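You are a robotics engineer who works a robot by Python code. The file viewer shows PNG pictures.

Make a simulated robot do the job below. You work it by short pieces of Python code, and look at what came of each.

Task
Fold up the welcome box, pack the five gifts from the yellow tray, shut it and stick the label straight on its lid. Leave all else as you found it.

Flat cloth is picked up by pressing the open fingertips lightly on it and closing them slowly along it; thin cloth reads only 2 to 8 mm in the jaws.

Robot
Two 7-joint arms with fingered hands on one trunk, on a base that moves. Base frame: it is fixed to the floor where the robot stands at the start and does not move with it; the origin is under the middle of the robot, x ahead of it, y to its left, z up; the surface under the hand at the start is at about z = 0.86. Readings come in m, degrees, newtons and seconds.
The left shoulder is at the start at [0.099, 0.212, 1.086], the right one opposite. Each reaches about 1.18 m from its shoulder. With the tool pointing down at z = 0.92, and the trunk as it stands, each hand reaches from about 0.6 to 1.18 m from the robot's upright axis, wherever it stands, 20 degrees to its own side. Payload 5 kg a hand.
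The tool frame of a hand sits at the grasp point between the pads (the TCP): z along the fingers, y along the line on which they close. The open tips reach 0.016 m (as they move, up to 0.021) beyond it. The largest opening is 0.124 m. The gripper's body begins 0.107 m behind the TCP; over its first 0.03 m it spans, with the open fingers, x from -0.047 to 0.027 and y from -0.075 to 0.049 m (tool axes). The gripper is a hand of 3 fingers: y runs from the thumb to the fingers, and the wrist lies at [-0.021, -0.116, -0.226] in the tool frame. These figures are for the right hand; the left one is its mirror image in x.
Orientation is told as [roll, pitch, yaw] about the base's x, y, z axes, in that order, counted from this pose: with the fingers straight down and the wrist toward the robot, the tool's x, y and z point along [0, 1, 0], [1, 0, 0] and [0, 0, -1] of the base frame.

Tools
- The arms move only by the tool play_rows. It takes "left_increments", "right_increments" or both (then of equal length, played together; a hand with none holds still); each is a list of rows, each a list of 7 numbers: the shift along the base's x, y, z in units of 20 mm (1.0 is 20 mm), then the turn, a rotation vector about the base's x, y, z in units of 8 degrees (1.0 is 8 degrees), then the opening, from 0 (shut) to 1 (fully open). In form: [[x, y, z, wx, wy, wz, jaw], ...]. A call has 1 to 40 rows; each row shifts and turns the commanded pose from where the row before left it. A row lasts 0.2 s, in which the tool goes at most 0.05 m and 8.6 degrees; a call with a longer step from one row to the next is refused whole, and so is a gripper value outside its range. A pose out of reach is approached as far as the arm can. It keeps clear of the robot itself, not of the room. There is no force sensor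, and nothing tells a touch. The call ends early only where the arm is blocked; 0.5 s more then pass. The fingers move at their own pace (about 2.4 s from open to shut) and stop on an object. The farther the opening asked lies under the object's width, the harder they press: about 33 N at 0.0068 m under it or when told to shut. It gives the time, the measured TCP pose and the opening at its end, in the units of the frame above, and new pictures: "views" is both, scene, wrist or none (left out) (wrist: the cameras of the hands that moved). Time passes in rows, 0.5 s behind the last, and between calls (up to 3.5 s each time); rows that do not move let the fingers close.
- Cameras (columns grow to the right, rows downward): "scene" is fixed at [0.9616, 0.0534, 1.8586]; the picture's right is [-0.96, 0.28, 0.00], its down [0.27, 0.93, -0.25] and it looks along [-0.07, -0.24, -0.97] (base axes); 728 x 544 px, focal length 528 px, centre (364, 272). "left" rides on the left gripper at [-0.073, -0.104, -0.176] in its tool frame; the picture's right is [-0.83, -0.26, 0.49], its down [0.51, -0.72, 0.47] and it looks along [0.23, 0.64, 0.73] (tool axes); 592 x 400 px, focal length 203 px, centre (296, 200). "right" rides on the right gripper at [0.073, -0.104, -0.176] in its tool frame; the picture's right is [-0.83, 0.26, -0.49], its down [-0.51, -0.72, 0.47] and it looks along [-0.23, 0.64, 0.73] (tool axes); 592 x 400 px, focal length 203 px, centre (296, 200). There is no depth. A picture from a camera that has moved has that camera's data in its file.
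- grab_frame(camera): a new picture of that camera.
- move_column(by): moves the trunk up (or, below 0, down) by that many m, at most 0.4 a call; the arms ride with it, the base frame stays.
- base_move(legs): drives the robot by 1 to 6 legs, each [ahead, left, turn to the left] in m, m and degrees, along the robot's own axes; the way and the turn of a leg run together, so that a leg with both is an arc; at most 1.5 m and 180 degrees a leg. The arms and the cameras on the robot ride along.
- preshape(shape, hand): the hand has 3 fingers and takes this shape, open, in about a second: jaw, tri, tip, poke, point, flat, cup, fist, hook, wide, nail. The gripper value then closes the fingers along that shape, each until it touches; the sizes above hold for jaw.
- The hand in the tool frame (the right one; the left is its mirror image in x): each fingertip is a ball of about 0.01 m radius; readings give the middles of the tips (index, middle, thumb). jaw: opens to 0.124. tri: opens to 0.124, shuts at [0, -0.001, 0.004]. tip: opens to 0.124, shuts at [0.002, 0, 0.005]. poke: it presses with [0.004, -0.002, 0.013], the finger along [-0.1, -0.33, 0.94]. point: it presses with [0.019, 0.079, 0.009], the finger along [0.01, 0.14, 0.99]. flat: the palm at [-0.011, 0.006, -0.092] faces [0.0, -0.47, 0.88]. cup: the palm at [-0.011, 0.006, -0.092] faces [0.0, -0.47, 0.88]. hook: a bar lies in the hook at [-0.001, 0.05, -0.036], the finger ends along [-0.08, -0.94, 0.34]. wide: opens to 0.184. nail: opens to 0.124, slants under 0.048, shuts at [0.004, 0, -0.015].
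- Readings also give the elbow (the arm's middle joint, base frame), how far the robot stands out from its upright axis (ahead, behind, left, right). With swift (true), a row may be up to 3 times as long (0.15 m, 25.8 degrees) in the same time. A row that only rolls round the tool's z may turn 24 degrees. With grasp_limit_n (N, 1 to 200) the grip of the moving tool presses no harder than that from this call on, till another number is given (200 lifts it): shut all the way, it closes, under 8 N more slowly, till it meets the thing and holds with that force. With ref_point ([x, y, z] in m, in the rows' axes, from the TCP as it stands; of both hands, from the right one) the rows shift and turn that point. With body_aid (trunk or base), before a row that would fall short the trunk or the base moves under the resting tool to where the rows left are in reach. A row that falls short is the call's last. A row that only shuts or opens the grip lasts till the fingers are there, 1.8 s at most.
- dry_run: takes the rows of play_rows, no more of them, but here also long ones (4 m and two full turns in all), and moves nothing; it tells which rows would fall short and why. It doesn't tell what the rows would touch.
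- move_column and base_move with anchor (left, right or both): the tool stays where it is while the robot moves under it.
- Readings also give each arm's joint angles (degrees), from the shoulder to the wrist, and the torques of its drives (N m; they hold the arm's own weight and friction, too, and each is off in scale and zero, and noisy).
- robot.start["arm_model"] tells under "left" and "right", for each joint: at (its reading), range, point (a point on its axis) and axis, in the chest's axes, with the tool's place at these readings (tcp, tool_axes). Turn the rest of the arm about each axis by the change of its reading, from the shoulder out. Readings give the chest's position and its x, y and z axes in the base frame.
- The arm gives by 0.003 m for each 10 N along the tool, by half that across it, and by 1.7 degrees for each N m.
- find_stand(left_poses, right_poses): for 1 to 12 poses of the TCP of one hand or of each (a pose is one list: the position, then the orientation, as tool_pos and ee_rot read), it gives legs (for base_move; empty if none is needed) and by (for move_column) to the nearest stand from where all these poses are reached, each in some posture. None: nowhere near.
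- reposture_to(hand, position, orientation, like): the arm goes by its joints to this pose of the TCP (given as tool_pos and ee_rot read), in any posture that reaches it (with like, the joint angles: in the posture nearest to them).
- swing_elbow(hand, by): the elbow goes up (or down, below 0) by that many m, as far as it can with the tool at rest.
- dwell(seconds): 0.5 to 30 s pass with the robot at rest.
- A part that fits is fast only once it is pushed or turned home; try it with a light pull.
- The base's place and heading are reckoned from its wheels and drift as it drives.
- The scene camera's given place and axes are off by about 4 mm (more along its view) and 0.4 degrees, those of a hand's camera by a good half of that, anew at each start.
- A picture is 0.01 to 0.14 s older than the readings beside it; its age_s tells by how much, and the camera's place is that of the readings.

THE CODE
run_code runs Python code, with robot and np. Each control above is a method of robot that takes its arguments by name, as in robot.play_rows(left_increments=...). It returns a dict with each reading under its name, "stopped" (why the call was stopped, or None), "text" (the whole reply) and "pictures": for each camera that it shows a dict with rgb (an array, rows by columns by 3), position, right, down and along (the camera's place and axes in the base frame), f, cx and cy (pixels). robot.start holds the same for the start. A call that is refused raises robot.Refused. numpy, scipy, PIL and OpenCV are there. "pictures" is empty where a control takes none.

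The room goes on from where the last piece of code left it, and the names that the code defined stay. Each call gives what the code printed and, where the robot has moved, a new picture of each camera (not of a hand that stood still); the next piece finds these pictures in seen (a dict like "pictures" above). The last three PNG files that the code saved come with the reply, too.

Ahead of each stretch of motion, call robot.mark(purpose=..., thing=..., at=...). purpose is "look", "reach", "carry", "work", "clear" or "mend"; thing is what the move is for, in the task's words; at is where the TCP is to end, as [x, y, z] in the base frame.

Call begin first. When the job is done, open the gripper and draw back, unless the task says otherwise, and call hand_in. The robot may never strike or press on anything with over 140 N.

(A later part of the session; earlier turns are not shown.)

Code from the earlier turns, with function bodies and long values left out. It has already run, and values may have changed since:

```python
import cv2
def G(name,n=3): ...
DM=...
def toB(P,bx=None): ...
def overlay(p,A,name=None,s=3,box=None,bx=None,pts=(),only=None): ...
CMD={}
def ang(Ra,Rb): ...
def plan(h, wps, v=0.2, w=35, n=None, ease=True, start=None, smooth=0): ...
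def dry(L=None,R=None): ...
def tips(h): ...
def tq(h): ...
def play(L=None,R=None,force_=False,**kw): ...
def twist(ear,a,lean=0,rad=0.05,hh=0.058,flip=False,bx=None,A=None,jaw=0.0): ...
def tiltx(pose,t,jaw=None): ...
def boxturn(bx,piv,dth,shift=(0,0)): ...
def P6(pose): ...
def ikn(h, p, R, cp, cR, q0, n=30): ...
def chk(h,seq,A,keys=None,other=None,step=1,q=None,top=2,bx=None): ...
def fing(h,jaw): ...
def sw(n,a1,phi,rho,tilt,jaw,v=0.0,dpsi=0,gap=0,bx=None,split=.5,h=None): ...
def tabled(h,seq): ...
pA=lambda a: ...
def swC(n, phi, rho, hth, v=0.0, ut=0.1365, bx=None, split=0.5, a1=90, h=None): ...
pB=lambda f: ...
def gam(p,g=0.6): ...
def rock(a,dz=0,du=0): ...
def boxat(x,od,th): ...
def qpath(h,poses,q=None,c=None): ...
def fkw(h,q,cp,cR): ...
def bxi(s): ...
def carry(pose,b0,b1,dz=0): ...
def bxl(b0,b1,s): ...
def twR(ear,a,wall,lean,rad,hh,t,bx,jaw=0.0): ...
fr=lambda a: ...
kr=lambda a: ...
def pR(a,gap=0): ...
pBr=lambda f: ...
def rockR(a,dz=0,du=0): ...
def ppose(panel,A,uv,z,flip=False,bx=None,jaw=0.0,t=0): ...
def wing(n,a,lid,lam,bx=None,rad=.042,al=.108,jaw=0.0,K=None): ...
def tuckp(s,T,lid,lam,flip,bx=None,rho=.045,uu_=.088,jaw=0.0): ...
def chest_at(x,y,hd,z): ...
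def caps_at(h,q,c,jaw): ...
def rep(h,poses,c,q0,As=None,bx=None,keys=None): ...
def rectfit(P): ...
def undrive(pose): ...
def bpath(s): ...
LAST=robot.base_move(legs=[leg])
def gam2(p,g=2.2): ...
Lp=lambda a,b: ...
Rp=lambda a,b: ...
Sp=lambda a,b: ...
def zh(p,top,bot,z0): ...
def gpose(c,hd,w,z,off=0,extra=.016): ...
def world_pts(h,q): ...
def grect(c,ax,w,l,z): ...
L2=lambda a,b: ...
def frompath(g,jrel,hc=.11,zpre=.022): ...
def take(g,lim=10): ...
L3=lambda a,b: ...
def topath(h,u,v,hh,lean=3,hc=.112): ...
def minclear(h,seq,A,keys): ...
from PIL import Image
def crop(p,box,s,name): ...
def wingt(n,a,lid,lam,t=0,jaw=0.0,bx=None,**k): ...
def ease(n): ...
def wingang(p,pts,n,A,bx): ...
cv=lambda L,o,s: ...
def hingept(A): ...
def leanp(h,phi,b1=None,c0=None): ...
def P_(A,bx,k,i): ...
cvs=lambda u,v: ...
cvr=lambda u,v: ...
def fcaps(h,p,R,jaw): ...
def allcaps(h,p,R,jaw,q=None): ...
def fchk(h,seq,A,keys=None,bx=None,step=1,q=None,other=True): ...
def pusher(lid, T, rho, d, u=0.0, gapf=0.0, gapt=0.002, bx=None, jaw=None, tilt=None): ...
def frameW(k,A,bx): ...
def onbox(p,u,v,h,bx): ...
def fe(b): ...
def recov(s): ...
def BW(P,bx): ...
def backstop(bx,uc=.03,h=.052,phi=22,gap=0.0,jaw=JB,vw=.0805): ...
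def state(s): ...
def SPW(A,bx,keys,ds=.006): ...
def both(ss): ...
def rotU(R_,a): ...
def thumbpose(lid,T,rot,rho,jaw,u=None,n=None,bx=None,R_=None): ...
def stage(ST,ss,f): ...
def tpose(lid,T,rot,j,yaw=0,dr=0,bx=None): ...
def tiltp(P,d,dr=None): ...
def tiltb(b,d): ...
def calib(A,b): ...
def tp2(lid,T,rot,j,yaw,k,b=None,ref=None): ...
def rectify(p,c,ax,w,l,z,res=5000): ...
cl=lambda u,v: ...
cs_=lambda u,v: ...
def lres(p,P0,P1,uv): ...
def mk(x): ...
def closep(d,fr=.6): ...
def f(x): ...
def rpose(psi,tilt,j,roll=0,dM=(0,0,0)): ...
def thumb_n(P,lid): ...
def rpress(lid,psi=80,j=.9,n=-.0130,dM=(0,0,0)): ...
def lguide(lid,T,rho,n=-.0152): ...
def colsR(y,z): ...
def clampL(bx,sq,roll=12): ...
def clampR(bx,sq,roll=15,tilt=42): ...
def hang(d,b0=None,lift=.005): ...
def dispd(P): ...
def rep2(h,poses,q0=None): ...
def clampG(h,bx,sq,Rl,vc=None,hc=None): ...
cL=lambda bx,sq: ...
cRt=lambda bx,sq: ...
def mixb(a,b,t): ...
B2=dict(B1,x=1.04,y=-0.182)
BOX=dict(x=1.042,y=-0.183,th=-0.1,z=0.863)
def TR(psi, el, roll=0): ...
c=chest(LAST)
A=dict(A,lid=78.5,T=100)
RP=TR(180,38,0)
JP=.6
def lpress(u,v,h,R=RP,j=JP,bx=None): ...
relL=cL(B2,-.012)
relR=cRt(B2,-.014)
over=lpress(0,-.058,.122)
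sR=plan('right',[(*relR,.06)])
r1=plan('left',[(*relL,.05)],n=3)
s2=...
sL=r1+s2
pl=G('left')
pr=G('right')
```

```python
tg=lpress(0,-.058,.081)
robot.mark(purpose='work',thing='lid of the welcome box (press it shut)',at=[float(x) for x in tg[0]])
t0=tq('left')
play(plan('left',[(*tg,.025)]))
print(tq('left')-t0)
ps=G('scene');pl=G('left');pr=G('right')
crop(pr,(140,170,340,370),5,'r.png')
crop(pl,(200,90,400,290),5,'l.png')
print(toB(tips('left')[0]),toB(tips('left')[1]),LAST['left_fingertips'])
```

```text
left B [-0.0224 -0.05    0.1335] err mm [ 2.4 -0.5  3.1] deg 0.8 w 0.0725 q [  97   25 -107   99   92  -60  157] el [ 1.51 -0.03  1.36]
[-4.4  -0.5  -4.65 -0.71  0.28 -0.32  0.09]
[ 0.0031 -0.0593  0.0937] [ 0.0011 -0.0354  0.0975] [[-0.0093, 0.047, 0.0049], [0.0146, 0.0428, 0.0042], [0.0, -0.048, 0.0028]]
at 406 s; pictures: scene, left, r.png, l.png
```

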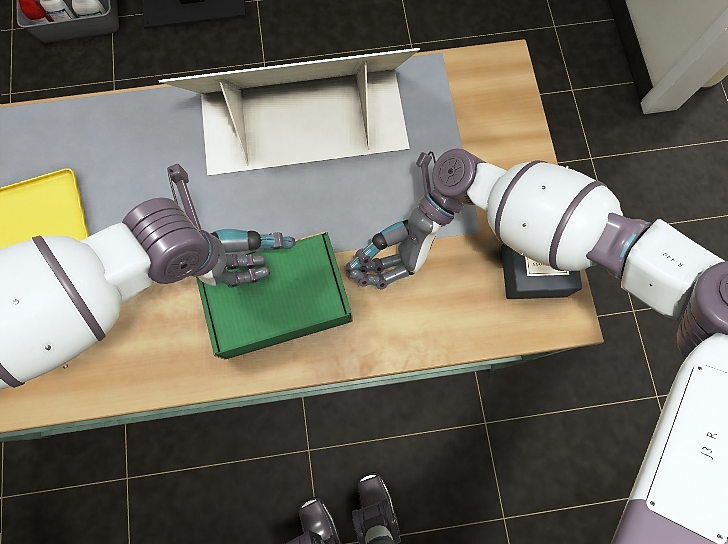

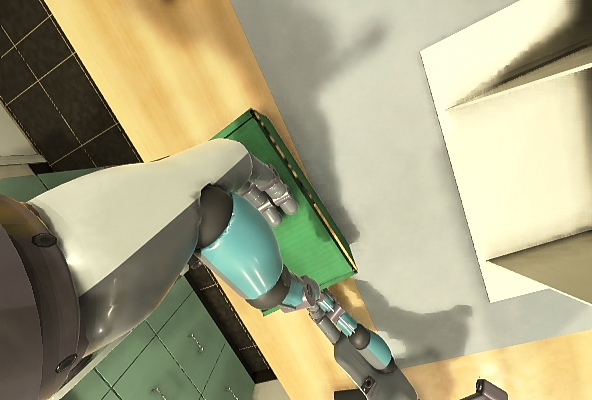

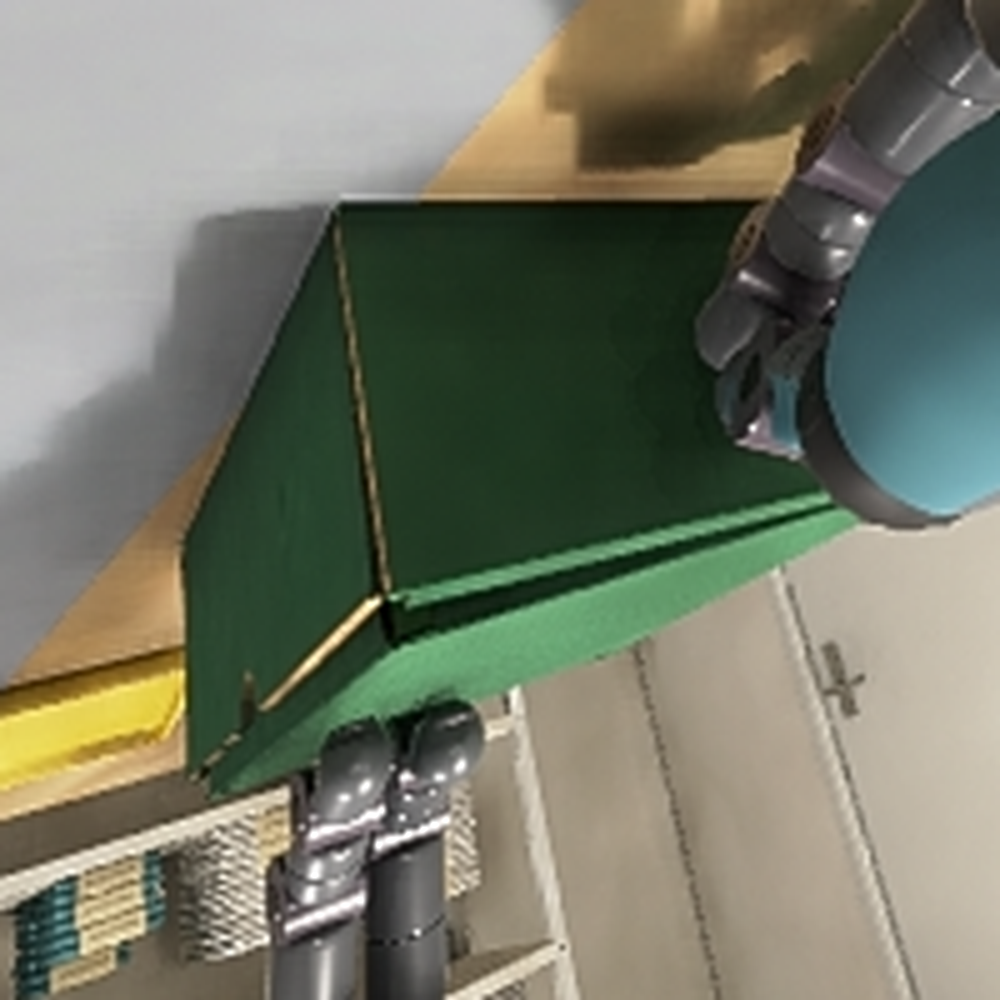

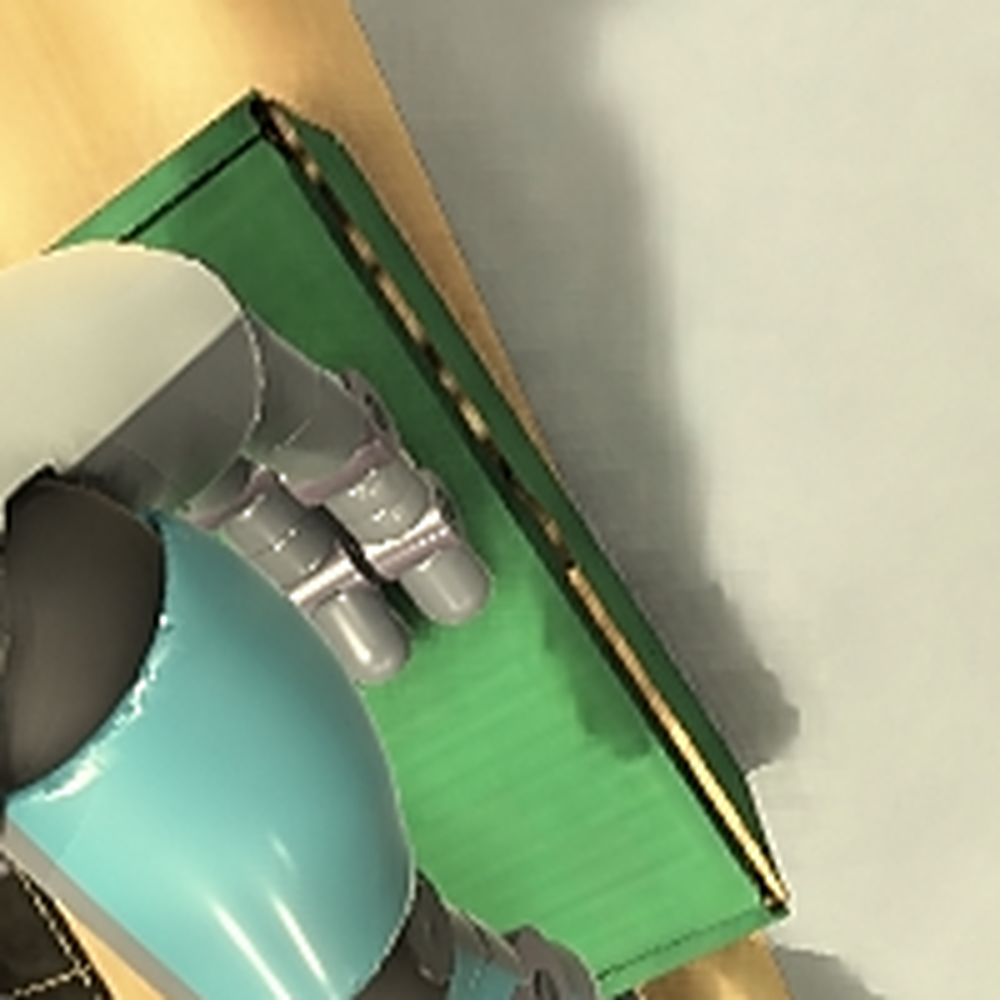

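```python
def onplane(p,uv,P0,n):
    d=p['along']+(uv[0]-p['cx'])/p['f']*p['right']+(uv[1]-p['cy'])/p['f']*p['down']
    return p['position']+d*((P0-p['position'])@n)/(d@n)
print(toB(pr['position']))
def rp(x,y): return (140+x/5,170+y/5)
for nm,xy,u in(('wall top corner',(380,598),-.1195),('side top',(405,605),-.123),('wall bottom',(337,205),-.123),('lid near',(395,647),-.111),('lid far',(212,797),.111),('wall far',(195,780),.1195),('lid near before',(428,745),-.111)):
    print(nm,toB(onplane(pr,rp(*xy),BW((u,0,0),BOX),np.array([1.,0,0]))))
for l in(87,90): overlay(pr,dict(A,lid=l,T=92),f'r{l}.png',6,(160,240,320,350),BOX,only=['lid','F','R1','R2'])
```

```text
[-0.3216 -0.1368  0.1127]
wall top corner [-0.1194 -0.0817  0.0772]
side top [-0.1229 -0.0787  0.08  ]
wall bottom [-0.1229 -0.0805 -0.0026]
lid near [-0.1109 -0.078   0.0848]
lid far [ 0.1111 -0.0791  0.0855]
wall far [ 0.1196 -0.0825  0.0783]
lid near before [-0.1109 -0.0747  0.1023]
at 406 s; pictures: r87.png, r90.png
```

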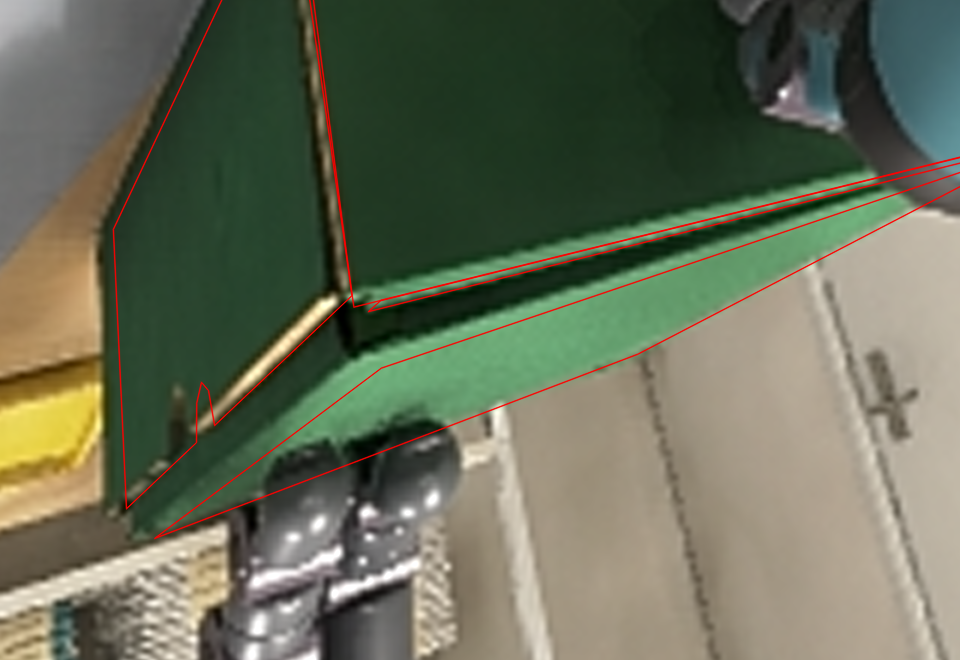

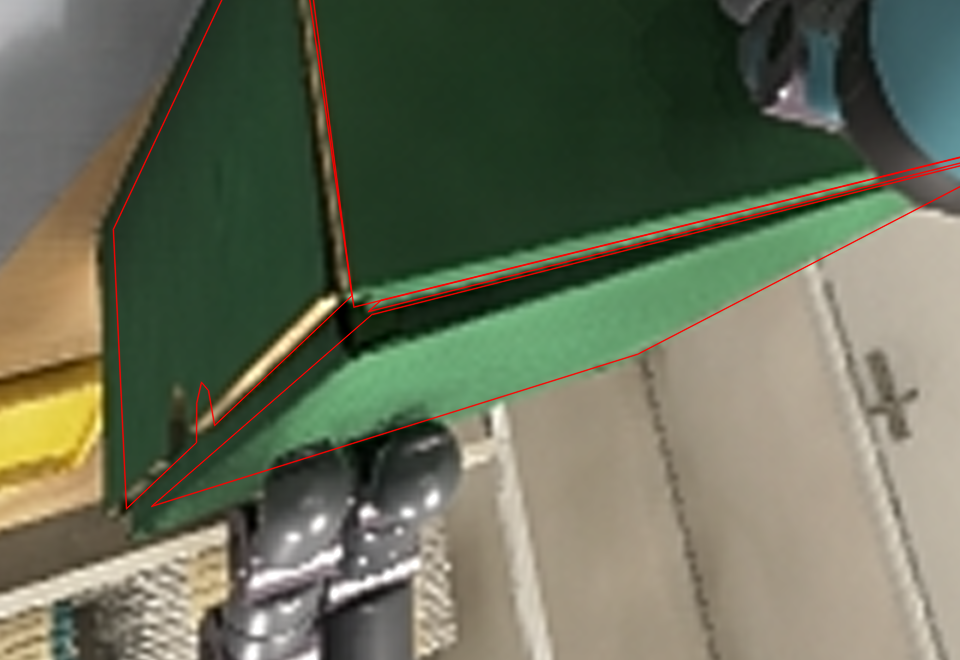

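```python
tg=lpress(0,-.058,.076)
play(plan('left',[(*tg,.015)]))
print(tq('left')-t0)
pl=G('left');pr=G('right')
crop(pr,(140,170,340,370),5,'r.png')
crop(pl,(200,90,400,290),5,'l.png')
print(toB(tips('left')[0]),toB(tips('left')[1]),LAST['left_fingertips'])
```

```text
left B [-0.0216 -0.0499  0.132 ] err mm [ 3.2 -0.4  6.6] deg 1.4 w 0.0725 q [  97   25 -107   99   92  -60  157] el [ 1.5  -0.04  1.36]
[-10.54  -0.27 -10.92  -0.79   0.23  -1.15   0.15]
[ 0.0036 -0.0588  0.0923] [ 0.0024 -0.0346  0.0948] [[-0.0089, 0.0467, 0.0056], [0.0153, 0.044, 0.005], [0.0, -0.048, 0.0028]]
at 407 s; pictures: scene, r.png, l.png
```

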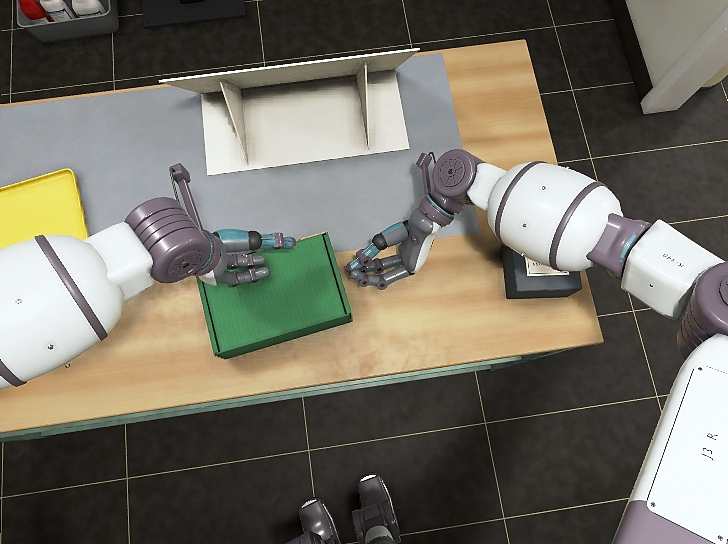

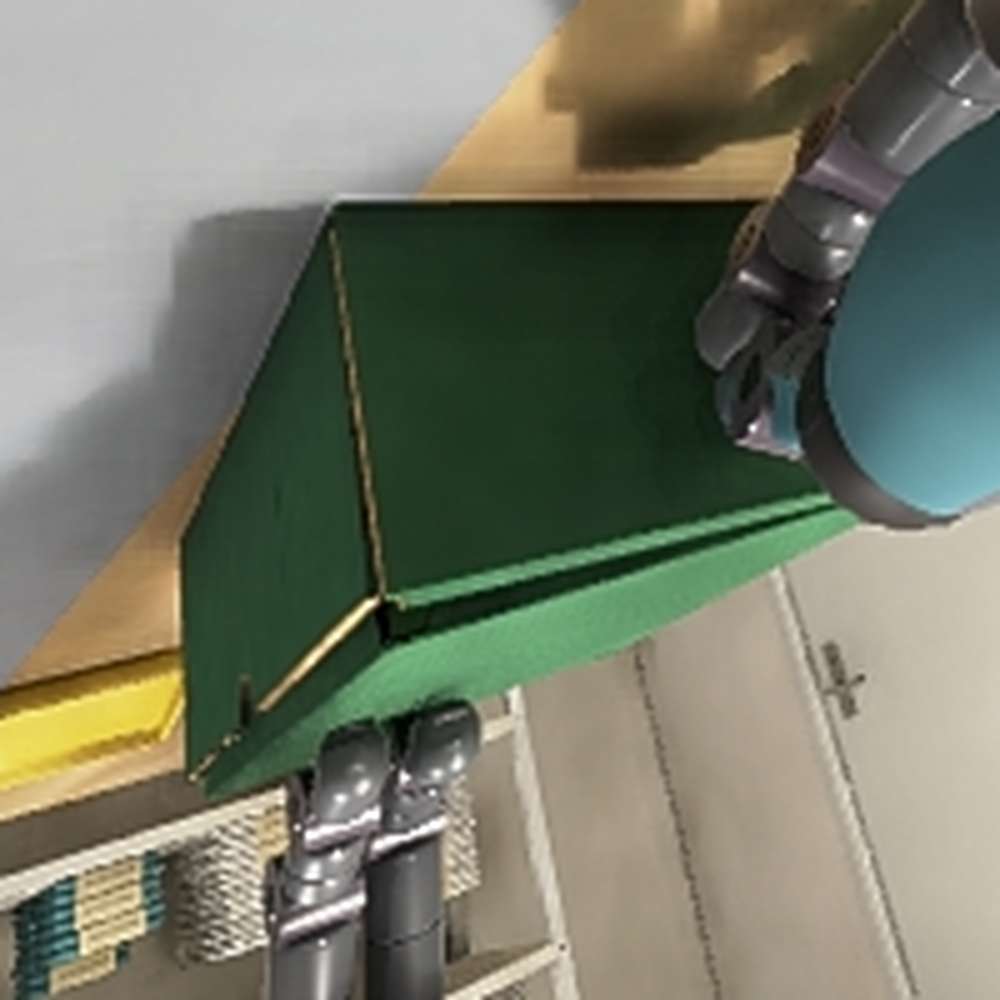

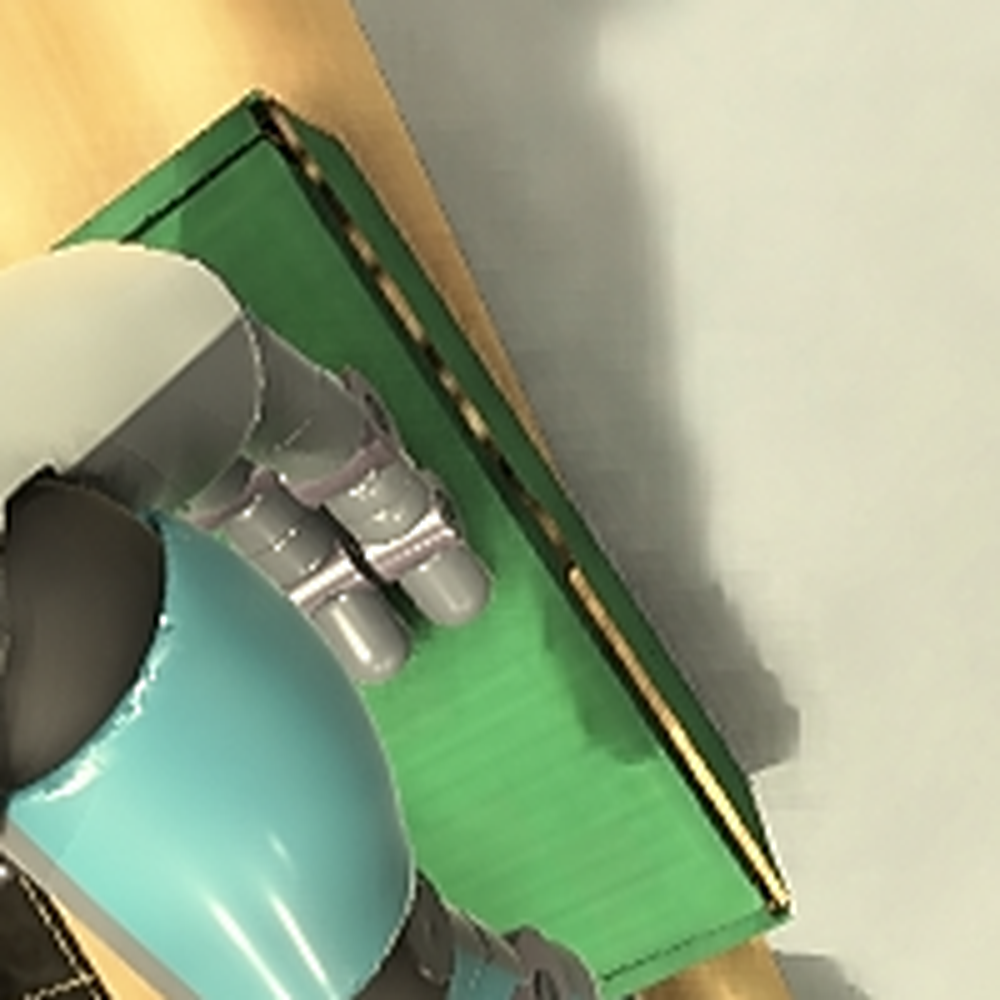

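```python
import os,glob
print(sorted(glob.glob('*'),key=os.path.getmtime)[-60:])
pics={k:v for k,v in globals().items() if isinstance(v,dict) and 'rgb' in v}
for k,v in pics.items(): print(k,v['rgb'].shape,np.round(v['position'],2))
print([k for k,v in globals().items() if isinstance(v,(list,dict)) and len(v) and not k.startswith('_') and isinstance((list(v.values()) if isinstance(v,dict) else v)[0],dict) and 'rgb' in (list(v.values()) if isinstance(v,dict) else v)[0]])
```

```text
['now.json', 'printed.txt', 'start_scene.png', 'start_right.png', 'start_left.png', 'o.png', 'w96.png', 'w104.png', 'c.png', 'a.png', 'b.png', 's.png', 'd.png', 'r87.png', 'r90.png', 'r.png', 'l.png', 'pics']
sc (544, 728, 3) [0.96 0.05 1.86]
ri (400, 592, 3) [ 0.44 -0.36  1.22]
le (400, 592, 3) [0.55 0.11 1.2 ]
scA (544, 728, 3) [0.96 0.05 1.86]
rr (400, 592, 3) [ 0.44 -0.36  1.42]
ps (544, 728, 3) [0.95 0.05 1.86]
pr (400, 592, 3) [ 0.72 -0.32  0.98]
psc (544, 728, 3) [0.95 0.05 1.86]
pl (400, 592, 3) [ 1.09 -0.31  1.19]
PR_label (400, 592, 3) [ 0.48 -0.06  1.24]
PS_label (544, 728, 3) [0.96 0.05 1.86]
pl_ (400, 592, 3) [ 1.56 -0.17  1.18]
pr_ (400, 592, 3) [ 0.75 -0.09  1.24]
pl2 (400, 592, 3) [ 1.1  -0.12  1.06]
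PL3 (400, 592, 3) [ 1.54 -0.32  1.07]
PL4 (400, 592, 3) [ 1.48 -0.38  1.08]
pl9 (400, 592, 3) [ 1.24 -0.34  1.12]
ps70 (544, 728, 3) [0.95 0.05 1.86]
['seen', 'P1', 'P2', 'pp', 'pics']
at 407 s; pictures: none, as the robot has not moved
```

```python
fs=sorted(glob.glob('pics/*'),key=os.path.getmtime);print(len(fs));print(fs[-80:])
print(os.getcwd());print(open('now.json').read()[:600])
```

```text
2346
['pics/1059_right.png', 'pics/934_left.png', 'pics/601_left.json', 'pics/457_scene.json', 'pics/943_scene.png', 'pics/1034_right.png', 'pics/398_scene.png', 'pics/476_left.png', 'pics/397_left.png', 'pics/317_scene.png', 'pics/001_scene.json', 'pics/358_scene.json', 'pics/619_right.json', 'pics/552_scene.json', 'pics/785_scene.png', 'pics/692_right.png', 'pics/094_left.json', 'pics/246_left.png', 'pics/490_scene.json', 'pics/1091_left.json', 'pics/374_left.png', 'pics/1168_scene.png', 'pics/1088_scene.png', 'pics/168_right.png', 'pics/296_right.png', 'pics/1004_right.png', 'pics/696_right.png', 'pics/060_left.png', 'pics/255_left.json', 'pics/801_scene.json', 'pics/437_left.json', 'pics/680_scene.png', 'pics/443_scene.json', 'pics/305_right.png', 'pics/363_right.json', 'pics/824_scene.json', 'pics/252_left.png', 'pics/000_right.json', 'pics/1151_left.json', 'pics/435_scene.png', 'pics/1062_scene.json', 'pics/194_right.png', 'pics/482_right.png', 'pics/519_scene.json', 'pics/905_right.json', 'pics/398_right.json', 'pics/699_scene.json', 'pics/584_scene.json', 'pics/428_right.json', 'pics/841_scene.json', 'pics/1144_left.json', 'pics/598_right.json', 'pics/257_scene.json', 'pics/555_scene.png', 'pics/1050_scene.png', 'pics/608_right.json', 'pics/077_left.json', 'pics/374_right.png', 'pics/1155_scene.json', 'pics/031_right.json', 'pics/534_right.json', 'pics/847_left.json',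 'pics/120_left.json', 'pics/738_left.png', 'pics/267_left.json', 'pics/683_scene.json', 'pics/683_scene.png', 'pics/045_right.png', 'pics/363_scene.json', 'pics/930_scene.png', 'pics/279_left.json', 'pics/061_left.png', 'pics/1158_left.json', 'pics/620_scene.png', 'pics/445_scene.png', 'pics/017_right.png', 'pics/1159_left.png', 'pics/439_right.json', 'pics/961_scene.json', 'pics/793_scene.json']
/workdir/runs/start0
{"scene": "pics/1184_scene", "right": "pics/1184_right", "left": "pics/1184_left"}
at 407 s; pictures: none, as the robot has not moved
```

View /workdir/runs/start0/start_scene.png

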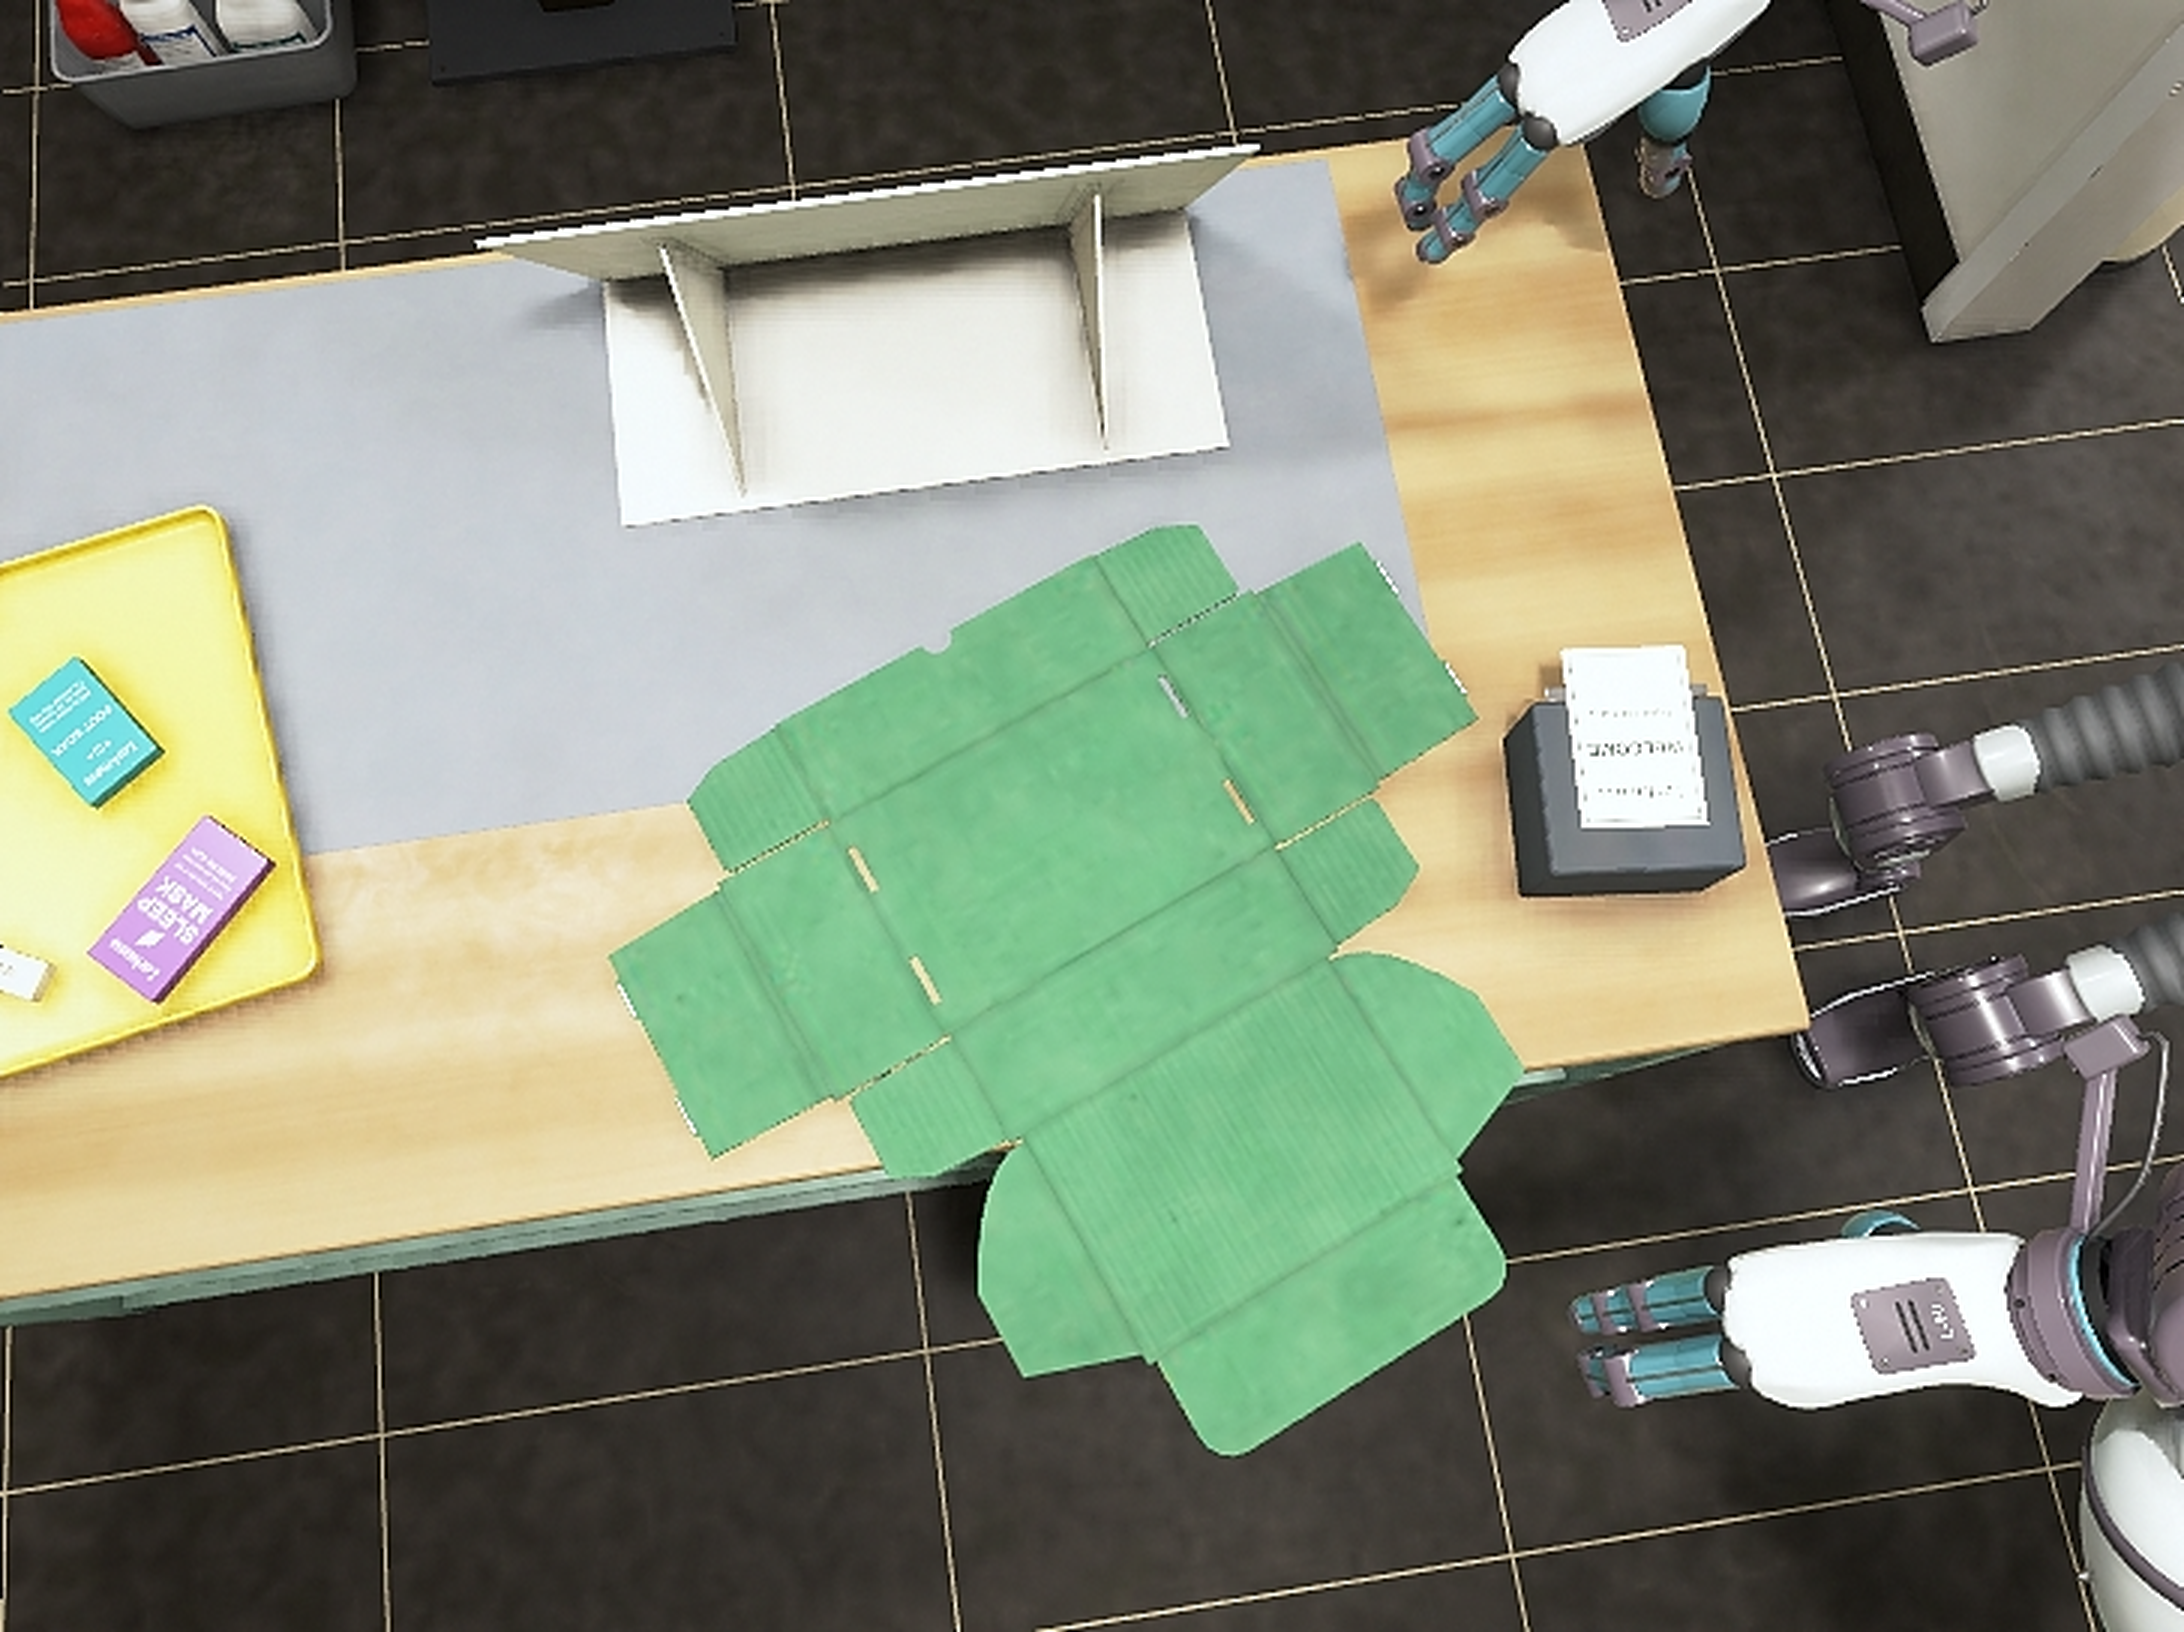

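```python
import json,hashlib
def pur(im):
    h=cv2.cvtColor(im,cv2.COLOR_RGB2HSV);return ((h[...,0]>130)&(h[...,0]<152)&(h[...,1]>85)&(h[...,2]>40))
res=[];seenh=set()
for f in sorted(glob.glob('pics/*.png'),key=lambda f:int(os.path.basename(f).split('_')[0])):
    i=int(os.path.basename(f).split('_')[0])
    if i<640: continue
    im=np.array(Image.open(f).convert('RGB'));m=cv2.morphologyEx(pur(im).astype(np.uint8),cv2.MORPH_OPEN,np.ones((3,3)))
    j=json.load(open(f[:-4]+'.json'))
    res.append((i,f,int(m.sum()),j))
print(res[0][3])
last={}
for i,f,n,j in res:
    if n>60:
        cam=f.split('_')[1][:-4];key=tuple(np.round(j.get('position',[0,0,0]),3))
        if cam=='scene' or last.get(cam)!=key: print(i,cam,n,end=' | ')
        last[cam]=key
```

```text
{'position': [1.2968, -0.0409, 1.0753], 'right': [0.1017, 0.8551, -0.5084], 'down': [0.7548, -0.3993, -0.5205], 'along': [-0.648, -0.3309, -0.686], 'f': 203.2, 'cx': 296.0, 'cy': 200.0, 'age_s': 0.028}
643 scene 61 | 677 scene 157 | 678 scene 153 | 679 scene 166 | 680 scene 159 | 681 scene 168 | 682 scene 161 | 683 scene 178 | 684 scene 159 | 697 scene 170 | 698 scene 159 | 699 scene 152 | 700 scene 167 | 701 scene 165 | 702 scene 149 | 705 scene 159 | 712 scene 465 | 713 scene 466 | 714 scene 464 | 715 scene 463 | 718 scene 496 | 725 scene 569 | 730 scene 309 | 731 scene 310 | 732 scene 314 | 732 right 139 | 739 scene 347 | 740 scene 339 | 741 scene 355 | 742 right 276 | 742 scene 341 | 749 scene 347 |
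at 407 s; pictures: none, as the robot has not moved
```

```python
def LD(i,cam):
    f=f'pics/{i:03d}_{cam}';j=json.load(open(f+'.json'));p={k:(np.array(v) if isinstance(v,list) else v) for k,v in j.items()};p['rgb']=np.array(Image.open(f+'.png').convert('RGB'));return p
crop(LD(730,'scene'),(150,200,450,420),4,'a.png')
Image.fromarray(cv2.resize(LD(742,'right')['rgb'],None,fx=2,fy=2,interpolation=cv2.INTER_CUBIC)).save('b.png')
L=[];last={}
for i,f,n,j in res:
    cam=f.split('_')[1][:-4]
    if i<750 or cam=='scene':continue
    key=tuple(np.round(j['position'],3))
    if last.get(cam)!=key: L.append((i,cam))
    last[cam]=key
print(len(L),L)
```

```text
64 [(752, 'left'), (756, 'left'), (763, 'right'), (770, 'left'), (775, 'left'), (779, 'left'), (786, 'right'), (796, 'left'), (805, 'right'), (812, 'left'), (815, 'right'), (818, 'left'), (823, 'right'), (833, 'left'), (844, 'left'), (847, 'right'), (850, 'left'), (853, 'right'), (861, 'left'), (864, 'right'), (876, 'left'), (879, 'right'), (888, 'left'), (891, 'right'), (902, 'left'), (905, 'right'), (918, 'left'), (921, 'right'), (932, 'left'), (935, 'right'), (946, 'left'), (949, 'right'), (963, 'left'), (966, 'right'), (977, 'left'), (980, 'right'), (989, 'left'), (992, 'right'), (1001, 'left'), (1004, 'right'), (1013, 'left'), (1016, 'right'), (1031, 'left'), (1045, 'left'), (1056, 'left'), (1059, 'right'), (1065, 'left'), (1068, 'right'), (1076, 'left'), (1079, 'right'), (1099, 'left'), (1102, 'right'), (1114, 'right'), (1125, 'left'), (1125, 'right'), (1131, 'left'), (1134, 'right'), (1143, 'left'), (1146, 'right'), (1157, 'left'), (1160, 'right'), (1169, 'left'), (1178, 'left'), (1181, 'right')]
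at 407 s; pictures: a.png, b.png
```

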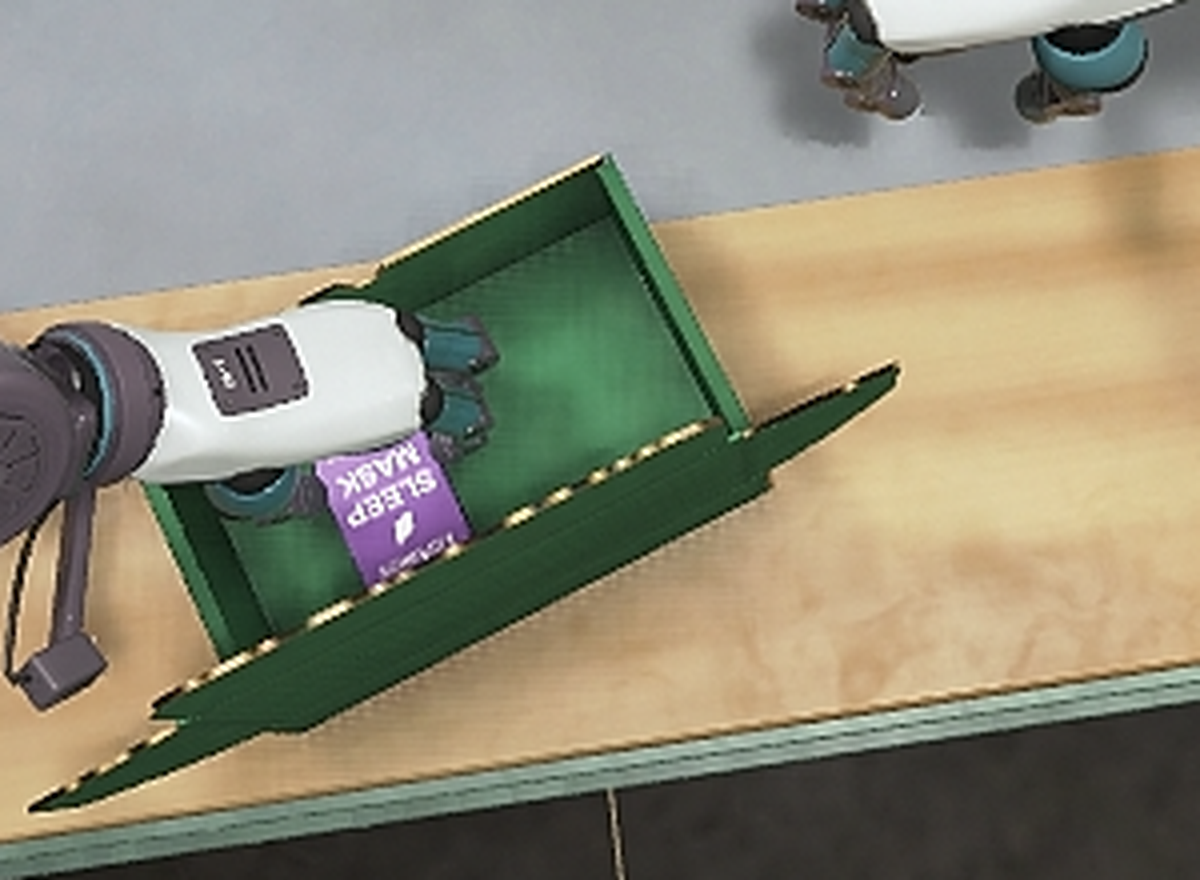

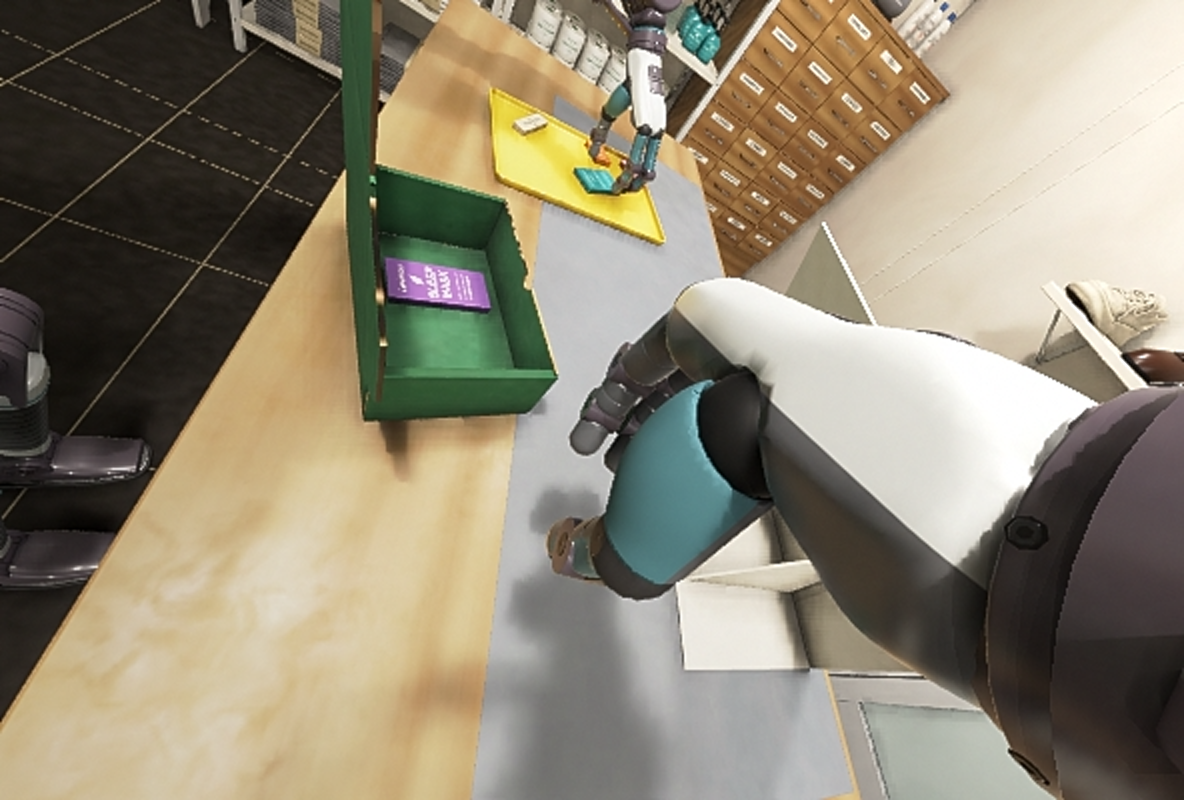

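```python
def sheet(items,name,cols=4,s=.8):
    ims=[]
    for i,cam in items:
        im=cv2.resize(LD(i,cam)['rgb'],(int(592*s),int(400*s)),interpolation=cv2.INTER_AREA).copy();cv2.putText(im,f'{i}{cam[0]}',(5,25),0,.8,(255,0,0),2);ims.append(im)
    while len(ims)%cols: ims.append(np.zeros_like(ims[0]))
    Image.fromarray(np.vstack([np.hstack(ims[i:i+cols]) for i in range(0,len(ims),cols)])).save(name)
sheet(L[2:18],'a.png');sheet(L[36:52],'b.png')
```

```text
at 407 s; pictures: a.png, b.png
```

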